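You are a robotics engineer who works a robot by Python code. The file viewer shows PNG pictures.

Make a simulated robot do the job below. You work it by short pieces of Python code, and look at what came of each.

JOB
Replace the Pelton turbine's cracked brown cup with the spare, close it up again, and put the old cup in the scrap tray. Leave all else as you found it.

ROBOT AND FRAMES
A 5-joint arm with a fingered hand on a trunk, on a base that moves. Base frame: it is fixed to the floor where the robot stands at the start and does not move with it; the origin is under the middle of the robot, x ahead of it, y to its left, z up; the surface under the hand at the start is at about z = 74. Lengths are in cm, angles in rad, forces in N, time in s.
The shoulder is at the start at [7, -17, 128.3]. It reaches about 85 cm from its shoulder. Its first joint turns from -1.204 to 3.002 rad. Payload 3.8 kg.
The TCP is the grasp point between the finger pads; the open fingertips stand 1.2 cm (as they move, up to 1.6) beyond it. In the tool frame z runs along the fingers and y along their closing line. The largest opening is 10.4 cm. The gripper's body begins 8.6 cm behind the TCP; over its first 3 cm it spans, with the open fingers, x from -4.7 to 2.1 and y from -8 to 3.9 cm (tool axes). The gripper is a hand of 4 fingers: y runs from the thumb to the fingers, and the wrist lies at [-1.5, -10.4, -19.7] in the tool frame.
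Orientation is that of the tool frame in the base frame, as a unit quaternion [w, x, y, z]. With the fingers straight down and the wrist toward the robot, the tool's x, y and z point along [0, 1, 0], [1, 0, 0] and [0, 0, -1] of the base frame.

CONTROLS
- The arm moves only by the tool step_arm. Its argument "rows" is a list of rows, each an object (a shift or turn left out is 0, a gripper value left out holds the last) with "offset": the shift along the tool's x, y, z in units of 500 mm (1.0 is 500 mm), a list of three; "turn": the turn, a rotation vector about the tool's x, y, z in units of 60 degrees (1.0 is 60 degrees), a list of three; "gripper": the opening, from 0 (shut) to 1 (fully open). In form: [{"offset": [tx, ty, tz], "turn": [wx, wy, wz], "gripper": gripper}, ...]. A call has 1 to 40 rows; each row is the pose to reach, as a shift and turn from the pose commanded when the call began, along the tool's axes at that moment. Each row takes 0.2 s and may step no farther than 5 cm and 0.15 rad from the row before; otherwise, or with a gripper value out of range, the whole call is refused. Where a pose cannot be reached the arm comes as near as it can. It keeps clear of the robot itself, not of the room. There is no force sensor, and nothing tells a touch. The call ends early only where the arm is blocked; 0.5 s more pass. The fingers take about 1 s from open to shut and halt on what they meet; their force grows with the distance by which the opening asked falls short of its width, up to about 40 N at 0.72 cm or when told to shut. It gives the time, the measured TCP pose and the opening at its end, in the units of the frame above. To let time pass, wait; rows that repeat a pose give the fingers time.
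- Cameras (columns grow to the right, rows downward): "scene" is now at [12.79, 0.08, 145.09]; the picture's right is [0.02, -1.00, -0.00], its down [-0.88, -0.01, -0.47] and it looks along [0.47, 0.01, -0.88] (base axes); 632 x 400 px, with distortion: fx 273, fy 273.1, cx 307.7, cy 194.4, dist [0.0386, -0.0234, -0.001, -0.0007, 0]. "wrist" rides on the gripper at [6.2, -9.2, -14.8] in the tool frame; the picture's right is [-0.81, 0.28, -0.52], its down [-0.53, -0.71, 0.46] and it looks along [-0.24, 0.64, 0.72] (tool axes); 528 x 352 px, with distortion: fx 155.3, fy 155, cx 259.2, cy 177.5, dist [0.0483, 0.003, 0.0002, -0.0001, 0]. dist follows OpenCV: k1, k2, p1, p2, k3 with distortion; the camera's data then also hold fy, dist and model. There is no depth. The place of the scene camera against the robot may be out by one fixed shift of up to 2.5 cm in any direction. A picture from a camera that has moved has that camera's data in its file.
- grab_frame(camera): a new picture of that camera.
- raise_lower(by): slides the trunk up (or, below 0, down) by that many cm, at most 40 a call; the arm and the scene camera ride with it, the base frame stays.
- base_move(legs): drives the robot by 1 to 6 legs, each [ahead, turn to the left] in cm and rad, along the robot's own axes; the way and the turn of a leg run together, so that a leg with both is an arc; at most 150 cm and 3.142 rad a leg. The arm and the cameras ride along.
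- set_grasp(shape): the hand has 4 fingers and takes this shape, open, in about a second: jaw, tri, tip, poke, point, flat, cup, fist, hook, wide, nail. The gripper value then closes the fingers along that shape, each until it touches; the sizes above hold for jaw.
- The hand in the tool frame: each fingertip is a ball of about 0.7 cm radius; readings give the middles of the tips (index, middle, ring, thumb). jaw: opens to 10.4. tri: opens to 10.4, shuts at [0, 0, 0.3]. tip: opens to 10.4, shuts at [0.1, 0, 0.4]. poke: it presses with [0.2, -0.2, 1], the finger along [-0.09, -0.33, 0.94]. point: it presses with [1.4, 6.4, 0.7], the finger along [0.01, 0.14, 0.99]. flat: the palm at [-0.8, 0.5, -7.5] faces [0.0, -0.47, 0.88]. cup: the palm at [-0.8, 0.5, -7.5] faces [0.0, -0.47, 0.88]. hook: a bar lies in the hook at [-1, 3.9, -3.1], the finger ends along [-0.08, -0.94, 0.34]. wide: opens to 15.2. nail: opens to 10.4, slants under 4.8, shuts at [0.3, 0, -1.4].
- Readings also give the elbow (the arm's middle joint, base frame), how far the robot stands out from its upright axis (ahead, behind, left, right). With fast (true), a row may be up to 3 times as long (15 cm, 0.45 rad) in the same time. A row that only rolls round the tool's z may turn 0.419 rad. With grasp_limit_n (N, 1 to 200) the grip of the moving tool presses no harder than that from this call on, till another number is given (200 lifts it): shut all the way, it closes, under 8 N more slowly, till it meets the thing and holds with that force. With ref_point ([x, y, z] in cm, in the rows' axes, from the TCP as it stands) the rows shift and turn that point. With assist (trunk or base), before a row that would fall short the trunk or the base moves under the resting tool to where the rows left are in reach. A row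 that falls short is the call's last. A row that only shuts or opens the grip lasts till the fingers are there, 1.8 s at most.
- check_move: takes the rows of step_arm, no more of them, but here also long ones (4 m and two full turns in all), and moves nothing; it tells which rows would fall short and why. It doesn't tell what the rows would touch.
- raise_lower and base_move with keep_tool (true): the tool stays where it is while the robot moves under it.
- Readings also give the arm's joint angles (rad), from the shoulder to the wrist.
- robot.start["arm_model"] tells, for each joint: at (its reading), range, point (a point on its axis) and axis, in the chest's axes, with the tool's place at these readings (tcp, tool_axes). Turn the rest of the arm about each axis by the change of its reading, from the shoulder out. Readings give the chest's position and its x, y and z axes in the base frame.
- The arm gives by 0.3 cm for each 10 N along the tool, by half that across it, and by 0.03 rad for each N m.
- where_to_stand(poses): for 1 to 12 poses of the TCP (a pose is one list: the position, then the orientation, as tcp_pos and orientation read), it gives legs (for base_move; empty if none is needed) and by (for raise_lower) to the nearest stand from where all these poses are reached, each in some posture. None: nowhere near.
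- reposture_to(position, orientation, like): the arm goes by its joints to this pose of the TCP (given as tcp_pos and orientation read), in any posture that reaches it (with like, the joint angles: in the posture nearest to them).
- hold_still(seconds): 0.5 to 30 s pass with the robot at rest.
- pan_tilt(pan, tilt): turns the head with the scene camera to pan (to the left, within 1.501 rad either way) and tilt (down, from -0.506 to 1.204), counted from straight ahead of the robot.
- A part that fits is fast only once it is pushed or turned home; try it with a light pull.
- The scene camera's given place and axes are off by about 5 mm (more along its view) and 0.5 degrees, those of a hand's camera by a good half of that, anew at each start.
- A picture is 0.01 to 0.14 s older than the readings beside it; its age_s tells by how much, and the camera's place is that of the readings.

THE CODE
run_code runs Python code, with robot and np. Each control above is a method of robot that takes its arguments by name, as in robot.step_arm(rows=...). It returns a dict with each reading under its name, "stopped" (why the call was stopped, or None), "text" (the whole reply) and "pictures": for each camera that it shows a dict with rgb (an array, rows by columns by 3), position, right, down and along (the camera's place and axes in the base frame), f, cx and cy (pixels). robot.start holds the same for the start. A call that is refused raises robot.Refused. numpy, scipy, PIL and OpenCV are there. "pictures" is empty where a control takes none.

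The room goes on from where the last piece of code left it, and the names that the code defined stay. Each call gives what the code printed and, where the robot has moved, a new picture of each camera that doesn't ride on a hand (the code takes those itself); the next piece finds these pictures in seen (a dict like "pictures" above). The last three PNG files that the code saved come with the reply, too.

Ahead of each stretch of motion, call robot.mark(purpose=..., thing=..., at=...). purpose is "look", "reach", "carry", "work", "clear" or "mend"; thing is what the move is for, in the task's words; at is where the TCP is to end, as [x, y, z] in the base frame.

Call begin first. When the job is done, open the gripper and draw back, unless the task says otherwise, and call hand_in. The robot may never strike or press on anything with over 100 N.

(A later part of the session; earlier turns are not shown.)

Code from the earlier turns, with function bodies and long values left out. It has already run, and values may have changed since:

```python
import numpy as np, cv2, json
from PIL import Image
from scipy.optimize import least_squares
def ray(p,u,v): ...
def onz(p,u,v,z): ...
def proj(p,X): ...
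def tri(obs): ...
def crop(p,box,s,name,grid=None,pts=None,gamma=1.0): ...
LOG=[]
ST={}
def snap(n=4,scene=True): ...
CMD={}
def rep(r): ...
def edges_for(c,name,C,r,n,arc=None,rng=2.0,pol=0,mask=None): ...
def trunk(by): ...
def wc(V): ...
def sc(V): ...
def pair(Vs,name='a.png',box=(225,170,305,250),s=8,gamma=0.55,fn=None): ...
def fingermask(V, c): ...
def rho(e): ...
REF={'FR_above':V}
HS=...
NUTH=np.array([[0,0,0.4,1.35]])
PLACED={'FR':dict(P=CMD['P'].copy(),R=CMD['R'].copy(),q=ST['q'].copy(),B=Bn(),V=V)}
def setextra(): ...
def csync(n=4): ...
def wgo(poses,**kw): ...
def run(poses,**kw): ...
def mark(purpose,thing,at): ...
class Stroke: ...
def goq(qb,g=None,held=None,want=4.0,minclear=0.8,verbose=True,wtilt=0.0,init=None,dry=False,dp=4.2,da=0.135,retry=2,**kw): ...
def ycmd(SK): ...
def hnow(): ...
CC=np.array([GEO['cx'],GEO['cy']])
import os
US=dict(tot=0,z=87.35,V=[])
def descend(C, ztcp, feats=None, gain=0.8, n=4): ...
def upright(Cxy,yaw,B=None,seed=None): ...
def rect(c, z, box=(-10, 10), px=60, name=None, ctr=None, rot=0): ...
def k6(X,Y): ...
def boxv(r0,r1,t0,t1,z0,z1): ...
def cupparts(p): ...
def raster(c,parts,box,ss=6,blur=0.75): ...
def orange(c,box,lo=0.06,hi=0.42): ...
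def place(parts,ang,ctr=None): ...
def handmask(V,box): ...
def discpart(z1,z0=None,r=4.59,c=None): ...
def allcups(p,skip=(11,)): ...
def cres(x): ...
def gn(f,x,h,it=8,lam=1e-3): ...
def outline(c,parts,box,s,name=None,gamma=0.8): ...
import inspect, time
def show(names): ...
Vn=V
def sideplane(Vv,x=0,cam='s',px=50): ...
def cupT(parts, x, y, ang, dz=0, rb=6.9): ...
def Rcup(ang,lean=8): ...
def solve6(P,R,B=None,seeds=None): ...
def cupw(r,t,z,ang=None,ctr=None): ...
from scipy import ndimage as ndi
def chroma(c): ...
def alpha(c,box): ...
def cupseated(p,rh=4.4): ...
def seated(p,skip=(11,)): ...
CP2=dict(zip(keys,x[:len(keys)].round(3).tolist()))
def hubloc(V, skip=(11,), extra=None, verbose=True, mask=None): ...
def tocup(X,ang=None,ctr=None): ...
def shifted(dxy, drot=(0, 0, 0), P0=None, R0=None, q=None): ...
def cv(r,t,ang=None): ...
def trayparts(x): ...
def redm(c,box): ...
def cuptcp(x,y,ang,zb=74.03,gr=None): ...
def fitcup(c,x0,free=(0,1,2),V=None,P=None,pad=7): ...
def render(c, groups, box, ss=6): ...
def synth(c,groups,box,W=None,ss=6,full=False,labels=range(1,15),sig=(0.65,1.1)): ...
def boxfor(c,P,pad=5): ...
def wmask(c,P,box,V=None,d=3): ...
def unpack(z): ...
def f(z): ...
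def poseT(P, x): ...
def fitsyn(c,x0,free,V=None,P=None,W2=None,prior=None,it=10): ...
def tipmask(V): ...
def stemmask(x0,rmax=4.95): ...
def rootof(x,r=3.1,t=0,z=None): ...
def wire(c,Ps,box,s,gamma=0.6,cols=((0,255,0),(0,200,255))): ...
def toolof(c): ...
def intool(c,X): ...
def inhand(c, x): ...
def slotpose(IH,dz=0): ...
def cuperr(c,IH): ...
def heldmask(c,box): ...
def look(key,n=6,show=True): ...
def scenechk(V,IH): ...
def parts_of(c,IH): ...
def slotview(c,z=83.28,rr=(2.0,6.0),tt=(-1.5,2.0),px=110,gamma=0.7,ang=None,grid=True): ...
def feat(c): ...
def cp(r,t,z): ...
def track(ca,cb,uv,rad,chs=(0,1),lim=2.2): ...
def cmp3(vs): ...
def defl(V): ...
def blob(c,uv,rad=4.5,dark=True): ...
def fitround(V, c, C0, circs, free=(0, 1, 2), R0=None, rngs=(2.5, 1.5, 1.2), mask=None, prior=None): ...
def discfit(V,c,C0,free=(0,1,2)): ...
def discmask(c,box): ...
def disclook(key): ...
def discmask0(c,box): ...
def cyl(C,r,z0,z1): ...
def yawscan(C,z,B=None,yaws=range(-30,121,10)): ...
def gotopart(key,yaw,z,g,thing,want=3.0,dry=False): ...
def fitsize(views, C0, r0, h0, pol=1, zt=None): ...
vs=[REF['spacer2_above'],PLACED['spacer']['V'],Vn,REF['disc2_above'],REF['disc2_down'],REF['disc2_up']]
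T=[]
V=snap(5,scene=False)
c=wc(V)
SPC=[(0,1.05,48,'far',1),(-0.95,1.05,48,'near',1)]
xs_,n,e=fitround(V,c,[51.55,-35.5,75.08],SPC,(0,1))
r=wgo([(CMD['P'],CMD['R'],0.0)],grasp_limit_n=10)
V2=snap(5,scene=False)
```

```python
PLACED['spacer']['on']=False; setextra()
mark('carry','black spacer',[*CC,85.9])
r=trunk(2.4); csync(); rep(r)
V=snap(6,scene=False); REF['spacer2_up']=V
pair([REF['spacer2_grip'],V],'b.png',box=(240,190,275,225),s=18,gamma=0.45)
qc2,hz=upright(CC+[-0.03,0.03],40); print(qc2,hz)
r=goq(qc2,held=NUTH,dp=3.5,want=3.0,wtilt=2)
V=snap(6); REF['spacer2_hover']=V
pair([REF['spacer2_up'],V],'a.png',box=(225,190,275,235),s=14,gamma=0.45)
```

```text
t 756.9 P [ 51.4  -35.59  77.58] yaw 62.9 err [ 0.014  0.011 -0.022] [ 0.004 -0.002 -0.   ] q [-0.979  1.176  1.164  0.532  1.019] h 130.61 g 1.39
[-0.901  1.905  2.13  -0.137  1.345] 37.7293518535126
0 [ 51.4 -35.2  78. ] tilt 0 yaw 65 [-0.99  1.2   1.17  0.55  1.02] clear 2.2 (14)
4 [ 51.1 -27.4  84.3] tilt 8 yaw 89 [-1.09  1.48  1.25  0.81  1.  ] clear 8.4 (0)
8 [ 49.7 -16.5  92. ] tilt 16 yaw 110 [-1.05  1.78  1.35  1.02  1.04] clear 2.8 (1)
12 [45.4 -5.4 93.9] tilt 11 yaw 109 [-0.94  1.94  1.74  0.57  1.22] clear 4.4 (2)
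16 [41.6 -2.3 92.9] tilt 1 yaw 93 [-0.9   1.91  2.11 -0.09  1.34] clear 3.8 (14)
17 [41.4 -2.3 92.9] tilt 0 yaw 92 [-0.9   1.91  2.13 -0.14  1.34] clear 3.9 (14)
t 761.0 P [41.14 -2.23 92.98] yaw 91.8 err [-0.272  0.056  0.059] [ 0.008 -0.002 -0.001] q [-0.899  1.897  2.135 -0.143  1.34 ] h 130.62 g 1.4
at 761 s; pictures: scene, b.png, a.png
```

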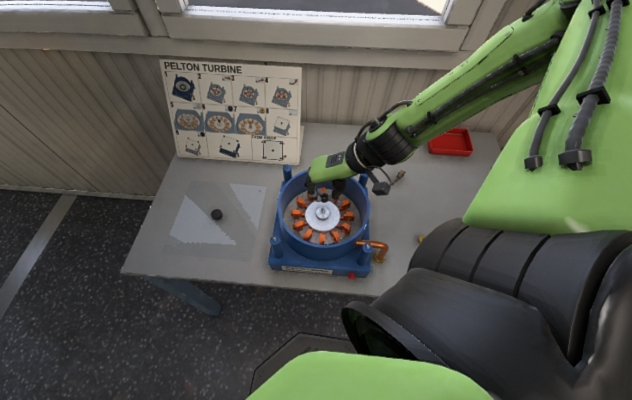

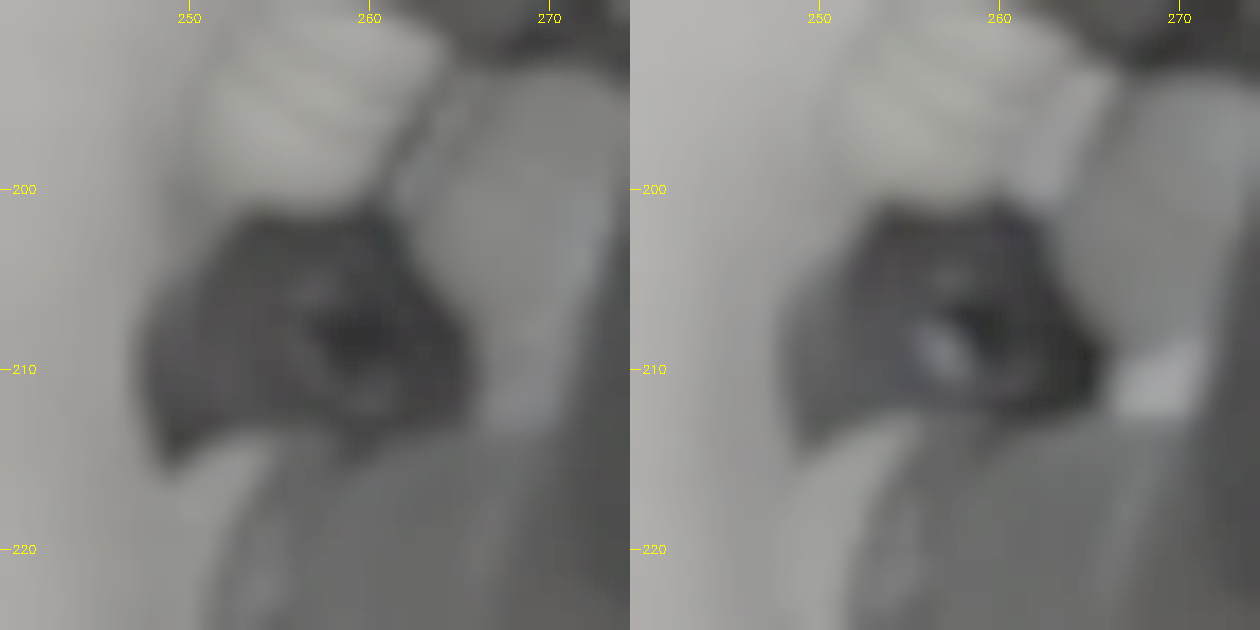

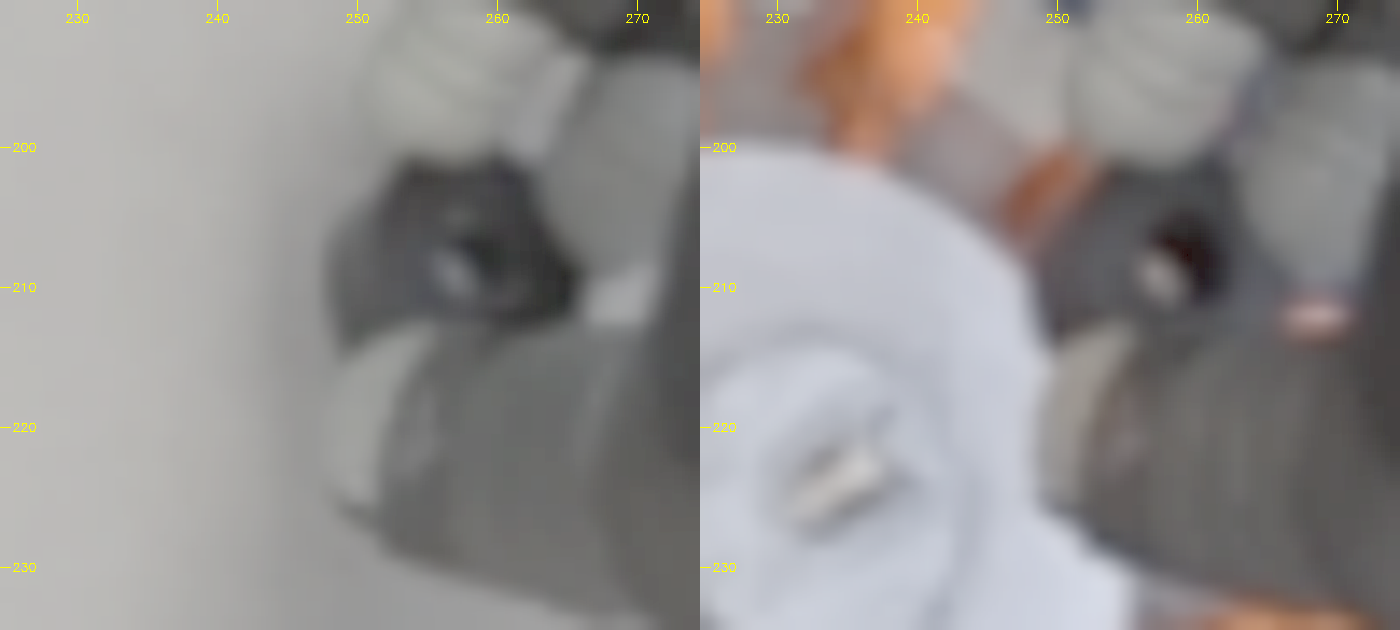

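```python
def ontoolz(c,uv,z):
    P,R=toolof(c); o=(c['position']-P)@R; d=ray(c,*uv)@R; return o+d*(z-o[2])/d[2]
def handdiscmask(c,box):
    P,R=toolof(c); X=P+cyl([0,0],1.5,-0.3,1.6)@R.T
    return discmask0(c,box)&~ndi.binary_dilation(raster(c,[X],box,2,0)>0,iterations=2)
Vv=REF['spacer_grip']; c_=hubloc(Vv,mask=handdiscmask,verbose=False); print('orig shaft in tool',intool(c_,np.r_[CC+[0.02,0.02],85.33]))
for k in ('spacer_above','spacer2_up','spacer2_hover'):
    c_=wc(REF[k]); u,w=blob(c_,(257.3,209),2.6,dark=False); print(k,u,w,ontoolz(c_,u,0.6))
SHAFT=CC+[0.02,0.03]
def axislook(key,pt,n=6):
    V=snap(n); REF[key]=V; c=hubloc(V,skip=(),mask=handdiscmask,verbose=False); P,R=toolof(c); X=P+R@pt; V['X']=X
    print(key,'TCP',P,'cmd',CMD['P'],'part-shaft',(X[:2]-SHAFT).round(3),'z',X[2].round(2),'tilt',R[:2,2].round(3),'g',ST['g']); return V,c,X
c_=wc(REF['spacer2_hover']); SPT=ontoolz(c_,blob(c_,(257.3,209),2.6,dark=False)[0],0.6)
V=REF['spacer2_hover']; c=hubloc(V,skip=(),mask=handdiscmask,verbose=False); P,R=toolof(c); print(P,(P+R@SPT)[:2]-SHAFT)
r=trunk(87.28+1.07+0.5-P[2]); csync(); rep(r)
V,c,X=axislook('spacer2_low',SPT)
```

```text
orig shaft in tool [-0.048  0.069  0.562]
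spacer_above [257.631 209.383] 5.853806228373701 [-0.072  0.057  0.6  ]
spacer2_up [256.846 209.199] 4.814257028112451 [0.032 0.024 0.6  ]
spacer2_hover [257.175 209.394] 5.057692307692308 [-0.016  0.023  0.6  ]
[41.34  -2.268 92.902] [-0.105  0.015]
t 762.1 P [41.18 -2.27 88.86] yaw 91.8 err [-0.232  0.016 -0.008] [ 0.008 -0.002 -0.001] q [-0.897  1.901  2.135 -0.141  1.342] h 126.64 g 1.4
spacer2_low TCP [41.35  -2.183 88.897] cmd [41.342 -2.271 88.925] part-shaft [-0.094  0.1  ] z 88.3 tilt [0.002 0.006] g 1.4
at 762 s; pictures: scene
```

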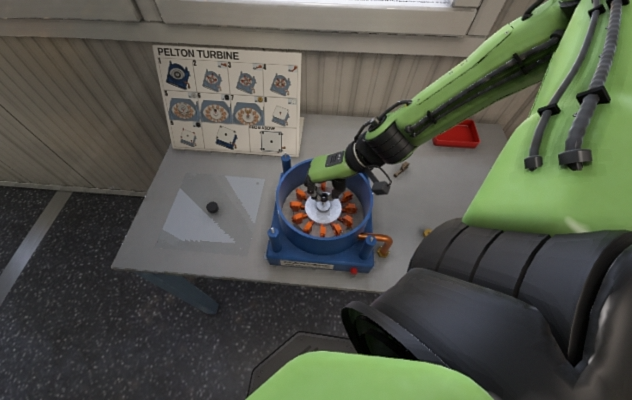

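```python
P1,R1,_=shifted(SHAFT-X[:2]); r=run([(P1,R1)]); rep(r)
V,c,X=axislook('spacer2_low2',SPT)
if np.linalg.norm(X[:2]-SHAFT)<0.1:
    r=trunk(87.28+0.47-0.45-X[2]); csync(); rep(r); V,c,X=axislook('spacer2_in',SPT)
pair([REF['spacer2_low2'],V],'a.png',box=(235,190,275,230),s=16,gamma=0.45)
```

```text
t 762.9 P [41.36 -2.46 88.74] yaw 91.8 err [-0.077 -0.088 -0.08 ] [ 0.007 -0.002 -0.001] q [-0.901  1.895  2.131 -0.138  1.337] h 126.67 g 1.27
spacer2_low2 TCP [41.427 -2.335 88.814] cmd [41.437 -2.372 88.82 ] part-shaft [-0.018 -0.052] z 88.21 tilt [0.001 0.006] g 1.27
t 763.7 P [41.38 -2.22 87.94] yaw 91.8 err [-0.057  0.152  0.035] [ 0.007 -0.002 -0.001] q [-0.899  1.899  2.131 -0.136  1.34 ] h 125.62 g 1.28
spacer2_in TCP [41.419 -2.268 88.066] cmd [41.392 -2.417 87.828] part-shaft [-0.024  0.016] z 87.47 tilt [0.004 0.007] g 1.28
at 764 s; pictures: scene, a.png
```

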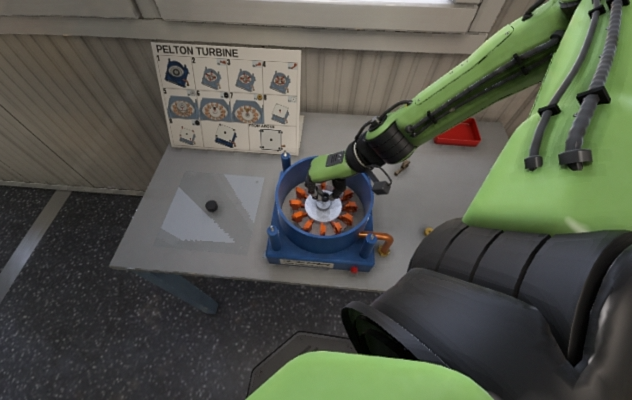

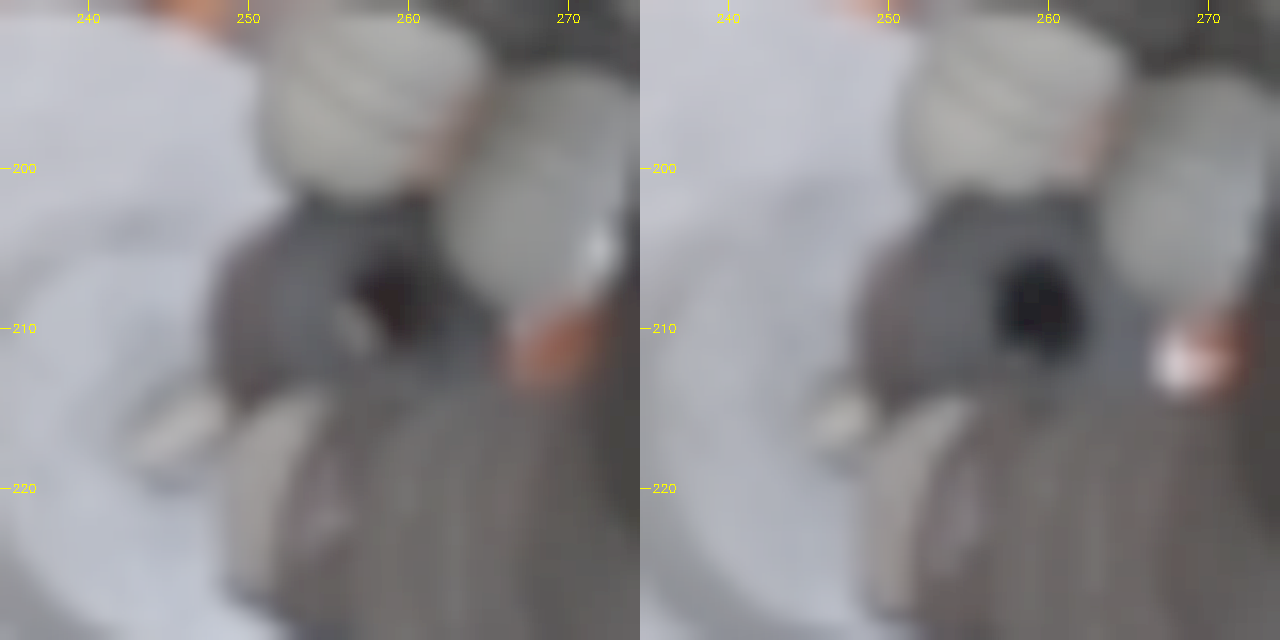

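```python
r=trunk(-0.35); csync(); rep(r); V,c,X=axislook('spacer2_in2',SPT); print(ST['tips'])
pair([REF['spacer2_low2'],REF['spacer2_in'],V],'a.png',box=(238,190,275,230),s=14,gamma=0.45)
```

```text
t 764.6 P [41.41 -2.34 87.54] yaw 91.8 err [0.018 0.077 0.062] [ 0.008 -0.002 -0.001] q [-0.899  1.897  2.131 -0.138  1.339] h 125.31 g 1.2
spacer2_in2 TCP [41.436 -2.253 87.56 ] cmd [41.362 -2.386 87.513] part-shaft [-0.009  0.03 ] z 86.96 tilt [0.002 0.005] g 1.2
[[ 0.74  1.19  0.43]
 [-0.87  1.13  0.41]
 [-2.5  -0.34 -6.47]
 [-0.09 -1.63  0.32]]
at 765 s; pictures: scene, a.png
```

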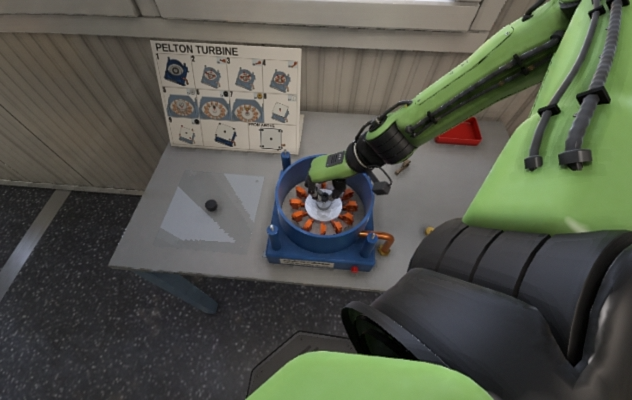

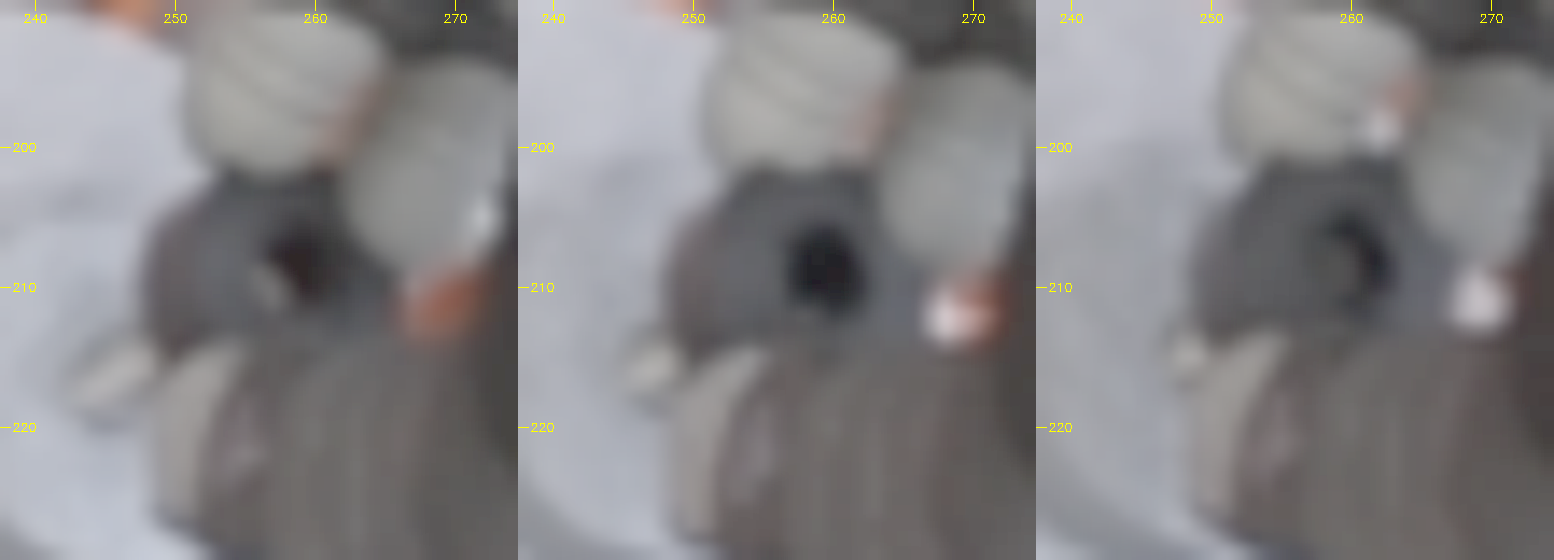

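```python
r=trunk(85.76-toolof(c)[0][2]); csync(); rep(r); V,c,X=axislook('spacer2_seat',SPT)
pair([REF['spacer_grip'],V],'a.png',box=(238,190,278,230),s=16,gamma=0.45)
```

```text
t 765.5 P [41.42 -2.38 85.76] yaw 91.8 err [0.058 0.006 0.046] [ 0.007  0.    -0.001] q [-0.897  1.899  2.131 -0.136  1.34 ] h 123.53 g 1.25
spacer2_seat TCP [41.452 -2.221 85.832] cmd [41.406 -2.377 85.715] part-shaft [0.007 0.063] z 85.23 tilt [0.001 0.007] g 1.25
at 765 s; pictures: scene, a.png
```

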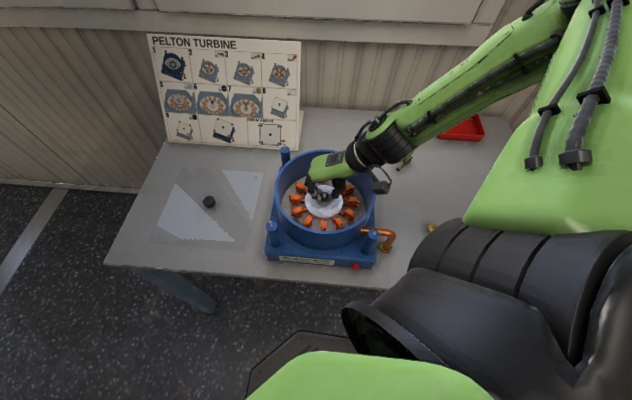

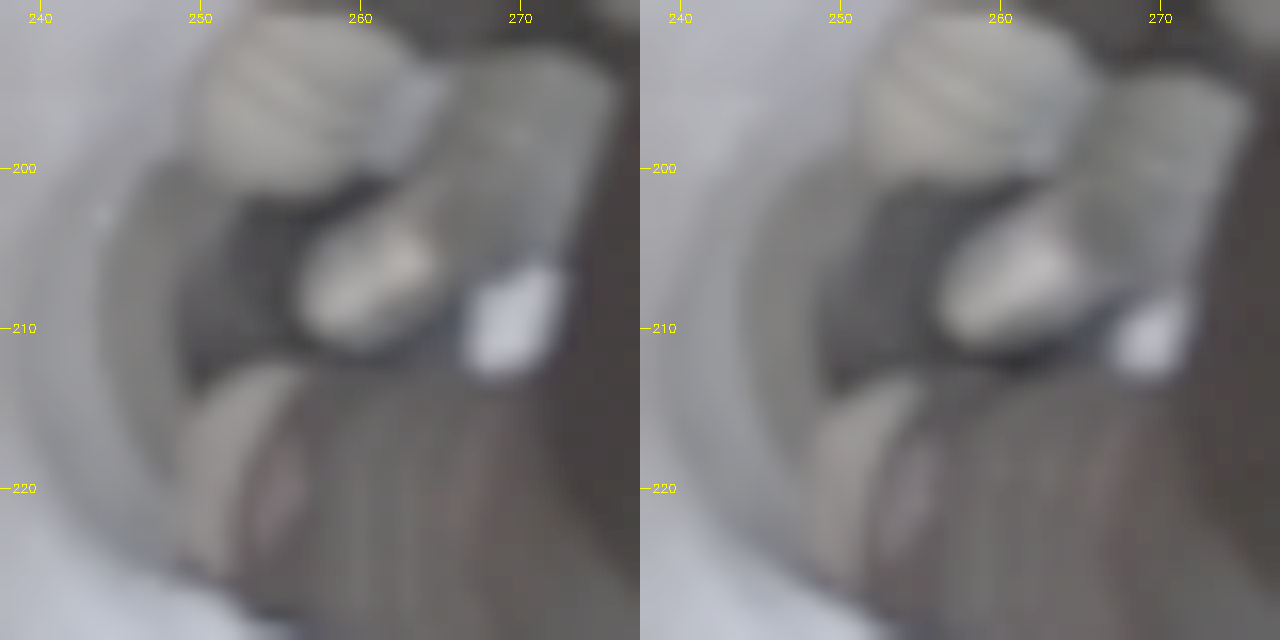

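```python
mark('clear','black spacer',CMD['P']+[0,0,7.2])
r=wgo([(CMD['P'],CMD['R'],0.42)]); rep(r)
r=trunk(130.7-hnow()); csync(); rep(r)
V=snap(6); REF['spacer2_done']=V; c=hubloc(V,skip=(),mask=discmask0,verbose=False)
print(fitround(V,c,[*CC,85.8],SPC,(0,1,2)))
Vv=REF['brass_above']; c_=hubloc(Vv,mask=handdiscmask,verbose=False); print('orig',fitround(Vv,c_,[*CC,85.8],SPC,(0,1,2)))
pair([V],'a.png',box=(195,185,275,265),s=10,gamma=0.7)
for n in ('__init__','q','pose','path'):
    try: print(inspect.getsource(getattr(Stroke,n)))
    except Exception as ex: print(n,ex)
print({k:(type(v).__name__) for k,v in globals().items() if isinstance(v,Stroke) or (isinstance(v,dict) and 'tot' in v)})
```

```text
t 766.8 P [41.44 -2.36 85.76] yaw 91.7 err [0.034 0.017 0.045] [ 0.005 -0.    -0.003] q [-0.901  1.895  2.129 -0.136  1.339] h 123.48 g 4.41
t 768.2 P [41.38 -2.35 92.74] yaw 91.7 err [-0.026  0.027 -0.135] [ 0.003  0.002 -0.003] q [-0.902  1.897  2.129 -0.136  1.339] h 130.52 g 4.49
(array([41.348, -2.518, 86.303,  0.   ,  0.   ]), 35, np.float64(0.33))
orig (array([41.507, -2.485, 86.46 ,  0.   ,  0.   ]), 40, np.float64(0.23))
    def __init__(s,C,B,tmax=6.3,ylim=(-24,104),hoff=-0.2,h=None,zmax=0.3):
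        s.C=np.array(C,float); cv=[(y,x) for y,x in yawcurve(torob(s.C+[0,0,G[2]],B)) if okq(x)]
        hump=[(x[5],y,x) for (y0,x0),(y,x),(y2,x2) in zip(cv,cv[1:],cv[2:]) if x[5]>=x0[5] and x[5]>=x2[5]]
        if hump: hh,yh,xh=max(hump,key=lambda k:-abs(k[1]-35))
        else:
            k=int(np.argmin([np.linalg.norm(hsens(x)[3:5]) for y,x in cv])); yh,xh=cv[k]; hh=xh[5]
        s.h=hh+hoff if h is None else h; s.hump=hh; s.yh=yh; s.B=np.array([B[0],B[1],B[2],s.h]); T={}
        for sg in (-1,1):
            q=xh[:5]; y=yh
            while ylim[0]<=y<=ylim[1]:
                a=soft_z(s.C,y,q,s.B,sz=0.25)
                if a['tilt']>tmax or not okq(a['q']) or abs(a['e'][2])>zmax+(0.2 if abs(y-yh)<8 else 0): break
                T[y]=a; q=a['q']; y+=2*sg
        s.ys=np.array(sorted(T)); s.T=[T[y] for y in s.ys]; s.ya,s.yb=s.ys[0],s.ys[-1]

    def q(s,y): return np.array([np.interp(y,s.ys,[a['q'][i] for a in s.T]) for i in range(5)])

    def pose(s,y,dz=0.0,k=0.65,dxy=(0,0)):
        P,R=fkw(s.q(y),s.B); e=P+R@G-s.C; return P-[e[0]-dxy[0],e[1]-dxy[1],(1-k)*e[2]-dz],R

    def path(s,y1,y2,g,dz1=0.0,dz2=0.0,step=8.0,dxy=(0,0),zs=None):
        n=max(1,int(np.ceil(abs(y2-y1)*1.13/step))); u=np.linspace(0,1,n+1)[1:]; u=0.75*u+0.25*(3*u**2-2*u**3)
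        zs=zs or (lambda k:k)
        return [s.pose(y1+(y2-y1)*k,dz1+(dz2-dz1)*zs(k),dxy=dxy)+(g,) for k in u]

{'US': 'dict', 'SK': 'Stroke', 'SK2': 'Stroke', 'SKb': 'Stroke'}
at 768 s; pictures: scene, a.png
```

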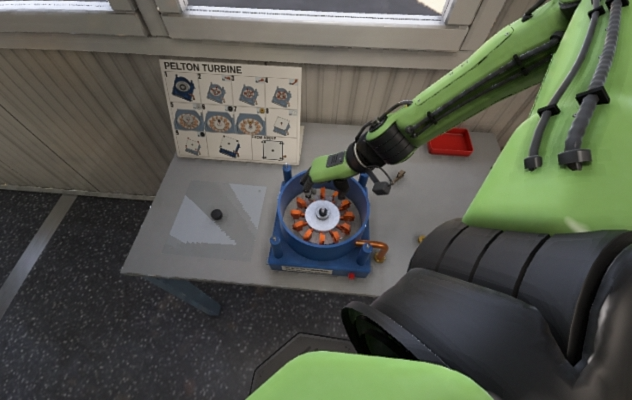

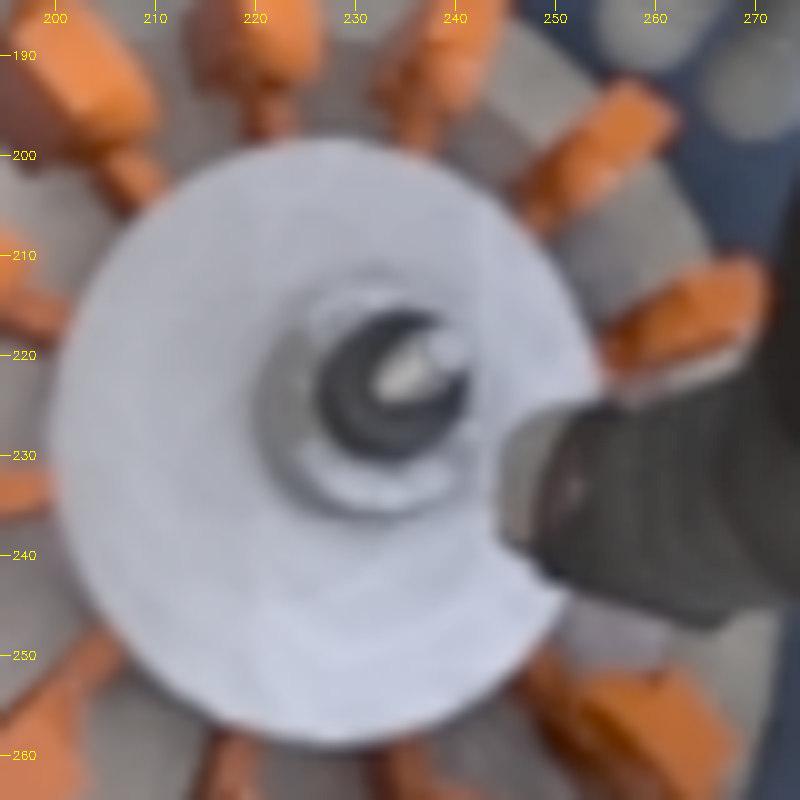

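```python
print(fitround(V,c,[*SHAFT,85.8],SPC,(2,)),fitround(Vv,c_,[*SHAFT,85.8],SPC,(2,)))
for nm in ('SK','SK2','SKb'):
    s=globals()[nm]; print(nm,s.C,s.B,s.h,s.hump,s.yh,s.ya,s.yb,getattr(s,'dxy',None))
print({k:v for k,v in US.items() if k!='V'},len(US['V']))
r,x=gotopart('brass',80,75.45,0.42,'brass nut')
V=snap(5); REF['brass2_above']=V; c=wc(V)
BRS=[(0,1.25,48,'far',0),(-0.95,1.25,48,'near',0)]
xb_,n,e=fitround(V,c,[45.25,-30.9,75.62],BRS,(0,1)); print(xb_,n,e,'in tool',intool(c,xb_[:3]),toolof(c)[0])
u,w=blob(c,proj(c,xb_[:3])[0],4.0); print(u,w,onz(c,*u,75.62))
crop(c,(225,180,285,240),14,'a.png',10,pts=proj(c,np.vstack([cyl(xb_,1.25,xb_[2]-0.95,xb_[2])])),gamma=0.8)
```

```text
(array([41.461, -2.256, 85.711,  0.   ,  0.   ]), 35, np.float64(0.64)) (array([41.461, -2.256, 85.939,  0.   ,  0.   ]), 41, np.float64(0.85))
SK [41.441 -2.286 86.9  ] [ -4.608 -13.448   0.905 124.869] 124.86885297779551 125.06885297779552 40 -12 100 [0.005 0.04 ]
SK2 [ 32.847 -14.336  90.8  ] [-13.582 -24.162   0.871 128.512] 128.5120755923577 128.71061420186658 40 -14 98 [ 0.   -0.02]
SKb [41.441 -2.286 86.8  ] [ -4.668 -13.411   0.903 124.69 ] 124.69017704632586 124.89017704632586 40 -12 100 None
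{'tot': np.int64(1568), 'z': np.float64(88.20351144167407), 'lift': 0.4} 14
grasp [ 45.268 -30.947  75.45 ] [ -1.09    1.229   1.397   0.48    0.81  128.559] hover 2.051481059325397
0 [41.6 -2.5 92.8] tilt 1 yaw 92 [-0.9   1.9   2.1  -0.09  1.34] clear 4.4 (2)
4 [45.5 -5.9 93.5] tilt 16 yaw 98 [-0.92  1.86  1.73  0.55  1.36] clear 3.9 (2)
8 [ 49.  -16.9  91.9] tilt 22 yaw 99 [-1.02  1.7   1.35  1.01  1.21] clear 3.0 (1)
12 [ 48.1 -26.   83. ] tilt 8 yaw 91 [-1.11  1.47  1.36  0.71  0.95] clear 5.3 (0)
16 [ 45.3 -30.9  77.5] tilt 0 yaw 80 [-1.09  1.23  1.4   0.48  0.81] clear 1.3 (2)
t 772.1 P [ 45.5  -31.1   77.43] yaw 80.1 err [ 0.232 -0.153 -0.111] [ 0.002 -0.     0.002] q [-1.087  1.229  1.393  0.487  0.81 ] h 130.58 g 4.49
[ 45.187 -30.921  75.62    0.      0.   ] 41 0.84 in tool [0.257 0.064 1.809] [ 45.428 -31.034  77.429]
[250.763 210.975] 24.335106382978726 [ 45.213 -30.899  75.62 ]
at 772 s; pictures: scene, a.png
```

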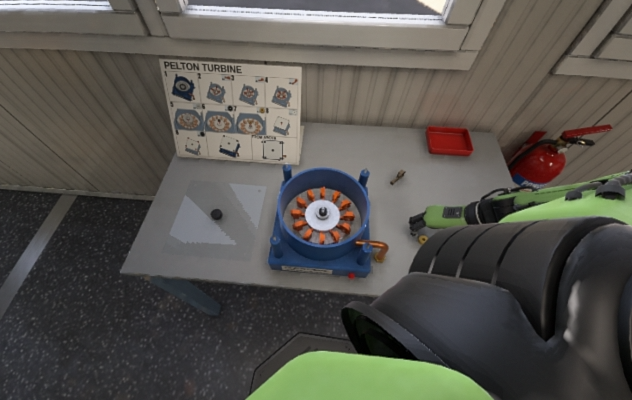

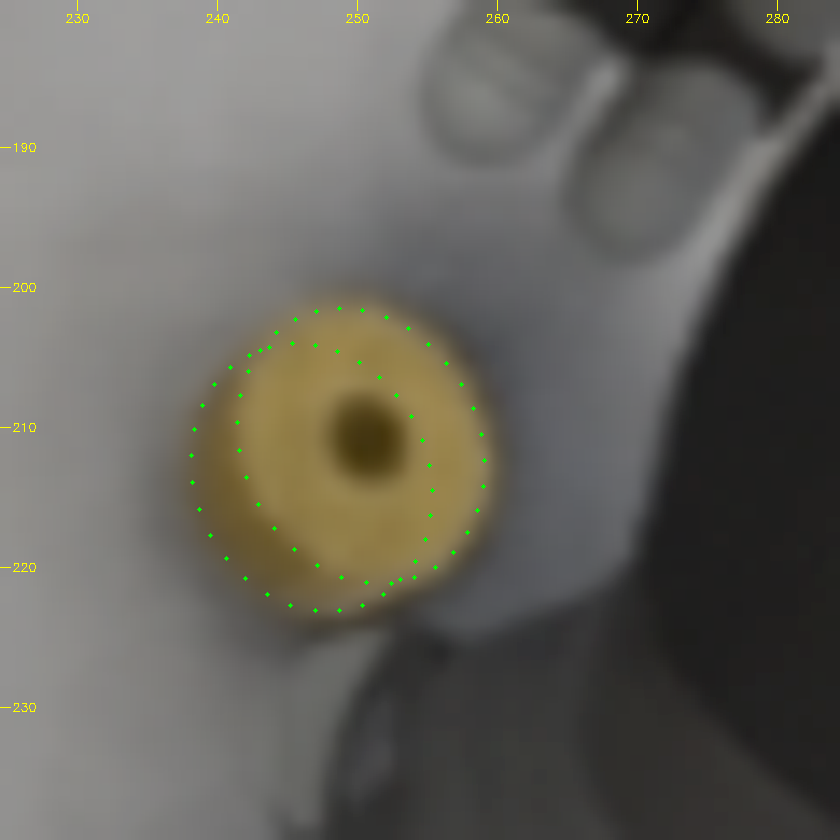

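```python
P,R=toolof(c); d=np.array([45.2,-30.91])-(P+R@[0,0.0,0.4])[:2]; P1,R1,_=shifted(0.8*d); r=run([(P1,R1)]); rep(r)
r=trunk(75.48-CMD['P'][2]); csync(); rep(r)
V=snap(5,scene=False); REF['brass2_down']=V; c=wc(V); u,w=blob(c,proj(c,[45.2,-30.91,75.62])[0],4.5); print(u,w,'in tool',intool(c,onz(c,*u,75.62)),toolof(c)[0])
r=wgo([(CMD['P'],CMD['R'],0.0)],grasp_limit_n=15); rep(r); LOG[-1]['loaded']=True; print(ST['tips'])
V2=snap(5,scene=False); REF['brass2_grip']=V2; c=wc(V2); u,w=blob(c,u,4.5); print(u,w,'in tool',intool(c,onz(c,*u,75.62)),toolof(c)[0])
pair([V,V2,REF['brass_above']],'b.png',box=(235,180,285,230),s=10,gamma=0.6)
```

```text
t 772.5 P [ 45.27 -30.74  77.35] yaw 80.1 err [ 0.185  0.109 -0.129] [0.002 0.002 0.002] q [-1.091  1.227  1.401  0.48   0.808] h 130.59 g 4.49
t 773.5 P [ 45.16 -30.89  75.78] yaw 80.1 err [ 0.075 -0.041  0.3  ] [-0.    -0.     0.002] q [-1.091  1.227  1.4    0.48   0.808] h 128.75 g 4.49
[260.06  207.573] 26.99016715830875 in tool [-0.077  0.123  0.086] [ 45.121 -30.984  75.706]
t 775.6 P [ 45.15 -30.99  75.51] yaw 80.0 err [ 0.026 -0.149 -0.004] [ 0.002 -0.003  0.001] q [-1.089  1.223  1.4    0.476  0.805] h 128.75 g 1.82
[[ 0.9   1.57  0.47]
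 [-0.87  1.62  0.42]
 [-2.54 -0.72 -6.13]
 [-0.08 -1.52  0.22]]
[260.8   205.698] 26.06849315068493 in tool [ 0.002  0.256 -0.134] [ 45.097 -31.048  75.485]
at 776 s; pictures: scene, b.png
```

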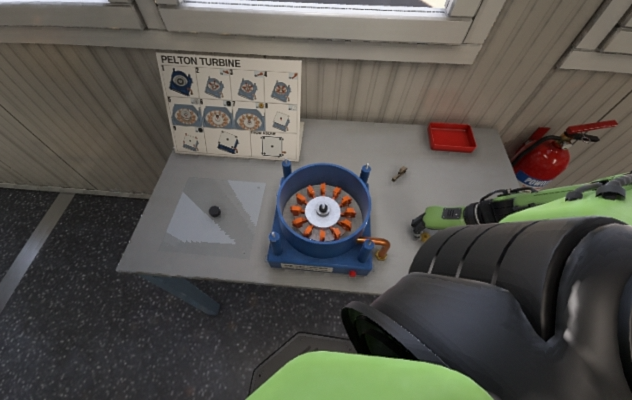

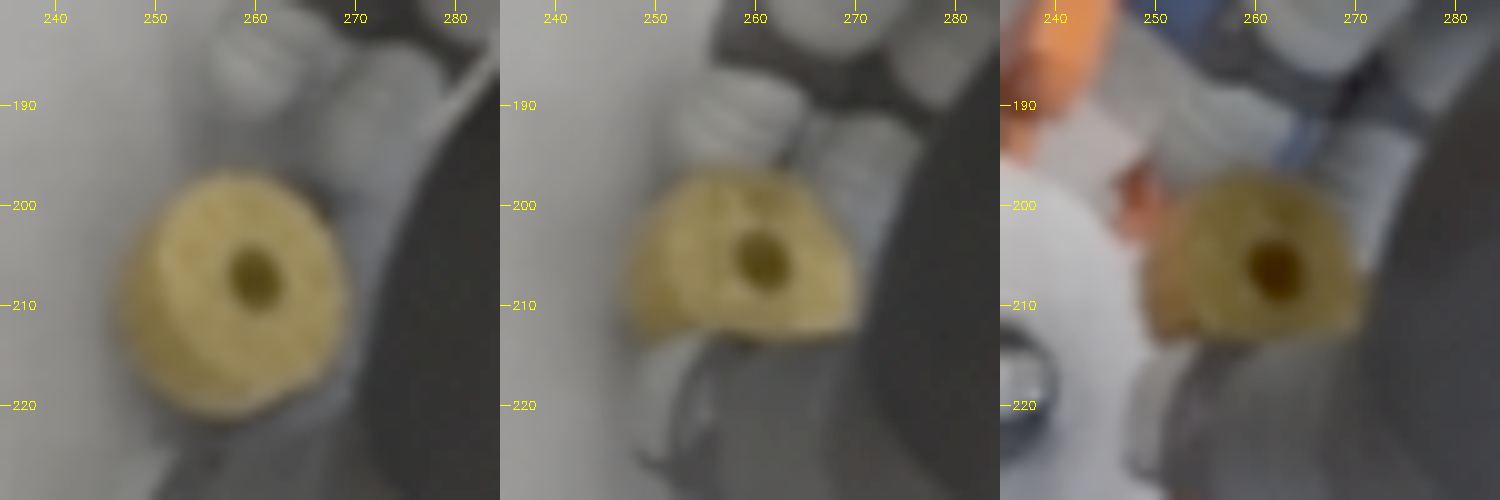

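```python
PLACED['brass']['on']=False; setextra()
mark('carry','brass nut',[*CC,87.7])
r=trunk(2.1); csync(); rep(r)
qc3,hz=upright(CC+[0.0,-0.15],40); print(qc3,hz)
r=goq(qc3,held=NUTH,dp=3.5,want=3.0,wtilt=2,verbose=False)
def sceneloc(V,mask=None):
    cc=sc(V); S=seated(CP2,skip=()); box=boxfor(cc,S,4); A=alpha(cc,box); P,R=toolof(V['c'])
    X=np.vstack([P+(HS[i,:3]+s*HS[i,3]*np.array(e))@R.T for i in range(9) for s in (-1,1) for e in np.eye(3)])
    M=discmask0(cc,box)&~ndi.binary_dilation(raster(cc,[X],box,2,0)>0,iterations=1)
    def cam(d): k=dict(cc); k['position']=cc['position']+d; return k
    d,e=gn(lambda d:np.r_[((raster(cam(d),S,box,6,0.9)-A)*M).ravel(),d[2]*2.0],[0.08,-0.26,0],np.full(3,.04),10); return cam(d),d
V=snap(6); REF['brass2_hover']=V; c=hubloc(V,skip=(),mask=handdiscmask,verbose=False); P,R=toolof(c); print('TCP',P)
u,w=blob(c,(260.8,205.7),4.5); print(u,w,[ontoolz(c,u,z).round(2) for z in (-0.3,-0.1)])
k,d=sceneloc(V); us=proj(k,P+R@ontoolz(c,u,-0.2))[0]; print(d,us); us2,w2=blob(k,us,3.0); print(us2,w2)
X,res_=tri([(c,*u),(k,*us2)]); print(X,res_,'in tool',intool(c,X))
x_,y_=int(us[0]),int(us[1]); crop(k,(x_-18,y_-14,x_+18,y_+26),20,'a.png',10,pts=[us2,proj(k,[*SHAFT,87.28])[0]],gamma=0.7)
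pair([REF['brass2_grip'],V],'b.png',box=(235,180,285,230),s=12,gamma=0.6)
```

```text
t 776.6 P [ 45.15 -30.88  77.55] yaw 80.1 err [ 0.026 -0.039 -0.064] [0.001 0.002 0.003] q [-1.091  1.225  1.403  0.476  0.806] h 130.71 g 1.77
[-0.904  1.898  2.126 -0.134  1.337] 37.912514270741866
t 780.6 P [41.4  -2.56 92.76] yaw 91.8 err [-0.042 -0.094 -0.077] [ 0.004 -0.002 -0.001] q [-0.904  1.892  2.129 -0.14   1.33 ] h 130.86 g 1.77
TCP [41.479 -2.476 92.843]
[260.779 205.716] 26.833333333333336 [array([ 0.08,  0.14, -0.3 ]), array([-0.01,  0.27, -0.1 ])]
[ 0.152 -0.248 -0.109] [323.679 195.813]
[323.995 196.044] 7.686274509803923
[41.367 -2.353 93.142] [[-0.3, -0.0], [-0.0, -0.1]] in tool [ 0.107  0.127 -0.299]
at 781 s; pictures: scene, a.png, b.png
```

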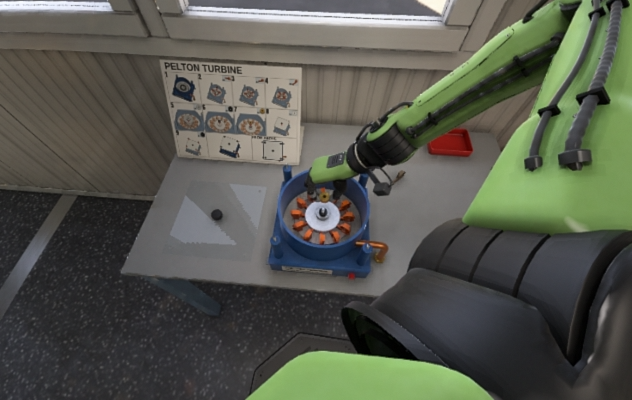

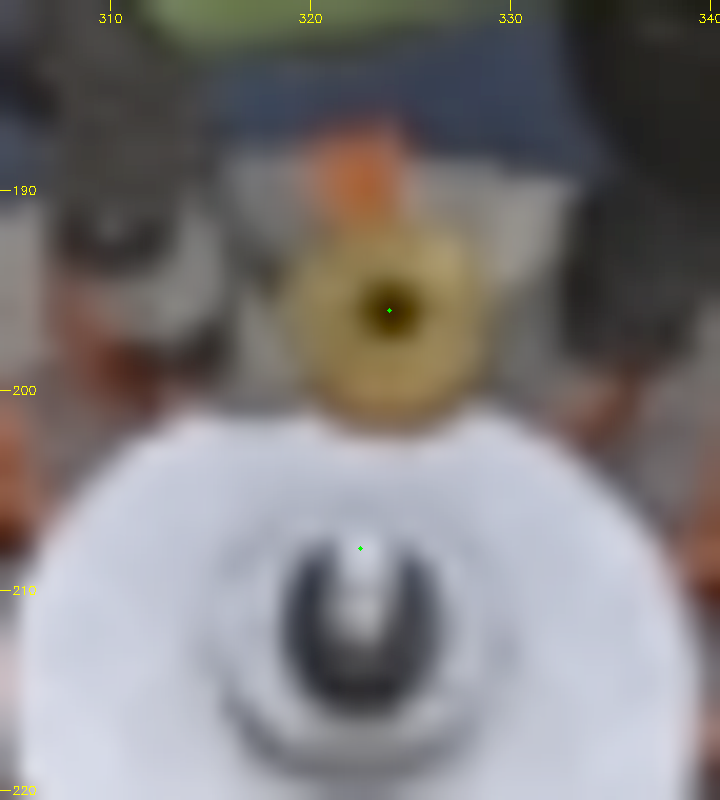

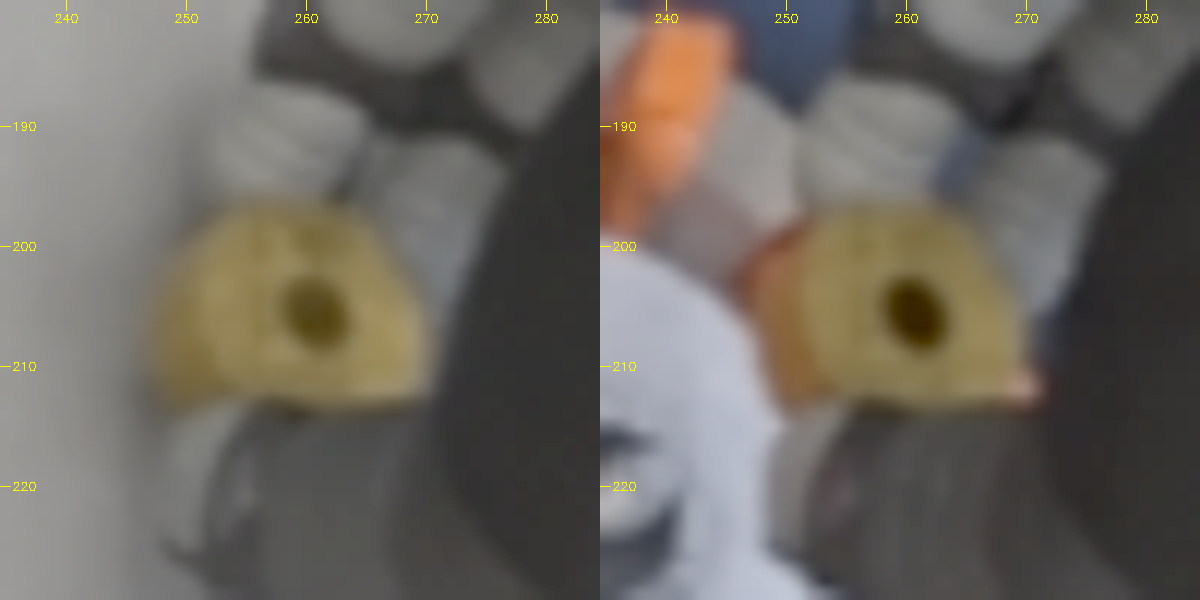

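```python
BPT=np.array([0.08,0.15,-0.28]); BPB=BPT+[0,0,1.5]
r=trunk(88.95-P[2]); csync(); rep(r)
V,c,X=axislook('brass2_low',BPB)
if np.linalg.norm(X[:2]-SHAFT)>0.05:
    P1,R1,_=shifted(SHAFT-X[:2]-[0,0.03]); r=run([(P1,R1)]); rep(r); V,c,X=axislook('brass2_low2',BPB)
if np.linalg.norm(X[:2]-SHAFT)<0.1:
    Vp=V; r=trunk(87.28-0.45-X[2]); csync(); rep(r); V,c,X=axislook('brass2_in',BPB); print(blob(c,(260.8,205.7),4.5))
    pair([Vp,V],'a.png',box=(235,190,275,230),s=16,gamma=0.55)
```

```text
t 781.6 P [41.56 -2.5  89.08] yaw 91.9 err [ 0.118 -0.034  0.135] [ 0.004 -0.002  0.001] q [-0.902  1.894  2.126 -0.134  1.332] h 127.05 g 1.77
brass2_low TCP [41.55  -2.43  89.088] cmd [41.441 -2.499 88.953] part-shaft [ 0.01  -0.023] z 87.87 tilt [0.004 0.003] g 1.77
t 782.5 P [41.39 -2.47 87.94] yaw 91.9 err [-0.051  0.029  0.025] [ 0.004 -0.001  0.001] q [-0.902  1.894  2.128 -0.136  1.332] h 125.85 g 1.74
brass2_in TCP [41.542 -2.414 88.015] cmd [41.438 -2.462 87.873] part-shaft [ 0.001 -0.006] z 86.8 tilt [0.004 0.004] g 1.74
(array([260.582, 205.88 ]), np.float64(26.992537313432834))
at 782 s; pictures: scene, a.png
```

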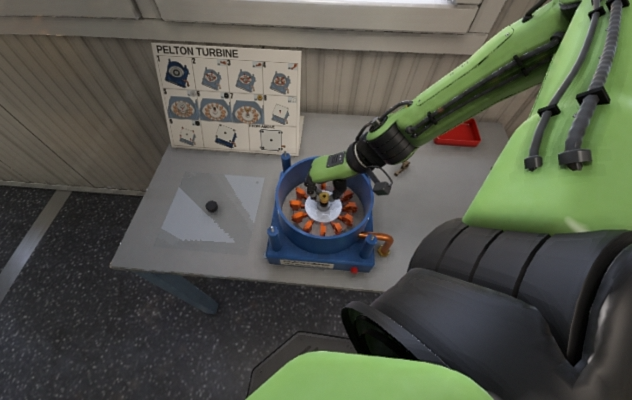

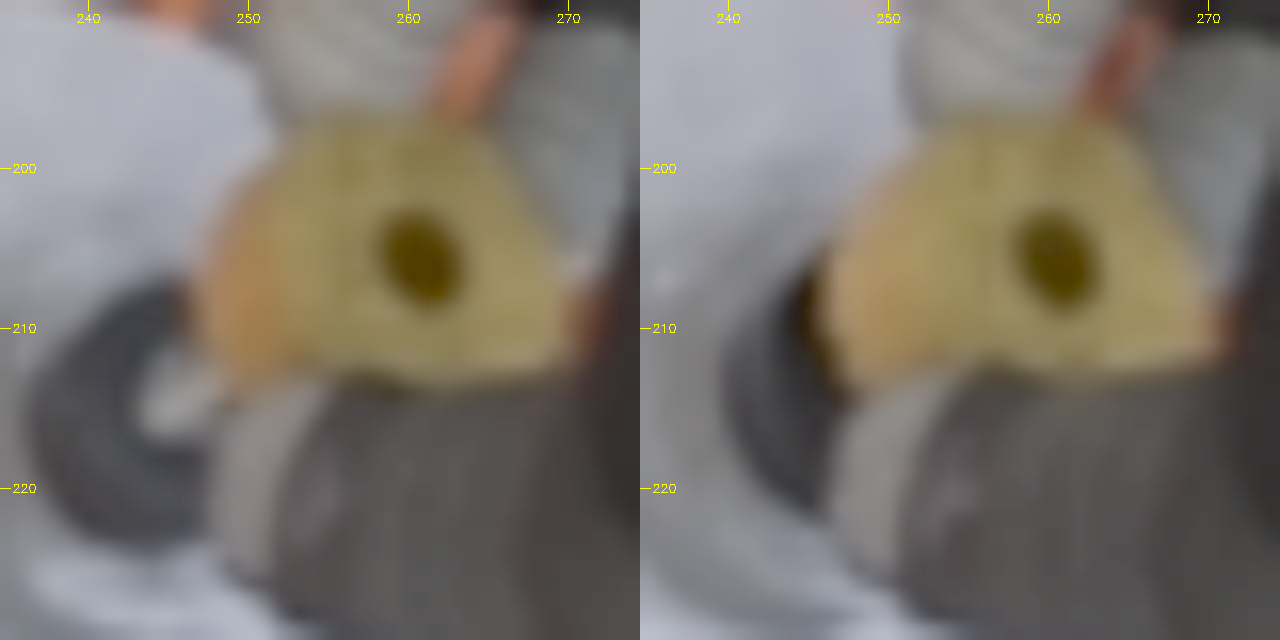

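```python
r=trunk(-0.62); csync(); rep(r); Vp=V; V,c,X=axislook('brass2_in2',BPB); u,w=blob(c,(260.8,205.7),4.5); print(u,w)
def topz(c,u,C):
    # height at which the pixel's ray passes the axis
    d=ray(c,*u); o=np.array(c['position']); s=((C[:2]-o[:2])@d[:2])/(d[:2]@d[:2]); X=o+s*d; return X[2],np.cross(np.r_[d[:2]/np.linalg.norm(d[:2]),0],np.r_[X[:2]-C[:2],0])[2]
print('top z on axis',topz(c,u,SHAFT),'before',topz(Vp['c'],blob(Vp['c'],u,4.5)[0],SHAFT))
for i,Vv in enumerate(US['V']):
    if i in (0,3,6,9,11,12,13):
        c_=hubloc(Vv,mask=handdiscmask,verbose=False); uu,ww=blob(c_,proj(c_,[*SHAFT,87.35+0.04*i])[0],4.5); print(i,toolof(c_)[0],uu.round(1),round(ww),np.round(topz(c_,uu,SHAFT),2))
pair([Vp,V],'a.png',box=(235,190,275,230),s=16,gamma=0.55)
pair([US['V'][i] for i in (0,6,11,12)],'b.png',box=(240,185,280,225),s=10,gamma=0.55)
```

```text
t 783.1 P [41.41 -2.31 87.47] yaw 91.9 err [-0.028  0.152  0.217] [ 0.004 -0.002  0.001] q [-0.901  1.897  2.128 -0.136  1.335] h 125.23 g 1.73
brass2_in2 TCP [41.506 -2.352 87.541] cmd [41.47  -2.446 87.333] part-shaft [-0.033  0.058] z 86.32 tilt [0.006 0.006] g 1.73
[261.293 205.848] 27.430781758957654
top z on axis (np.float64(87.93153173045951), np.float64(0.011882229750868558)) before (np.float64(88.24938430782035), np.float64(-0.012426061875006044))
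0 [41.428 -2.265 87.541] [256.4 207.8] 44 [86.91  0.19]
3 [41.422 -2.295 87.483] [261.5 206.8] 18 [87.89  0.09]
6 [41.365 -2.256 87.462] [261.7 207.6] 16 [87.92  0.03]
9 [41.48  -2.216 87.593] [261. 207.] 20 [87.96  0.  ]
11 [41.408 -2.206 87.631] [261.  207.4] 20 [88.02  0.03]
12 [41.463 -2.219 87.613] [261. 207.] 23 [88.    0.02]
13 [41.375 -2.162 87.808] [261.9 206.4] 26 [88.52  0.11]
at 783 s; pictures: scene, a.png, b.png
```

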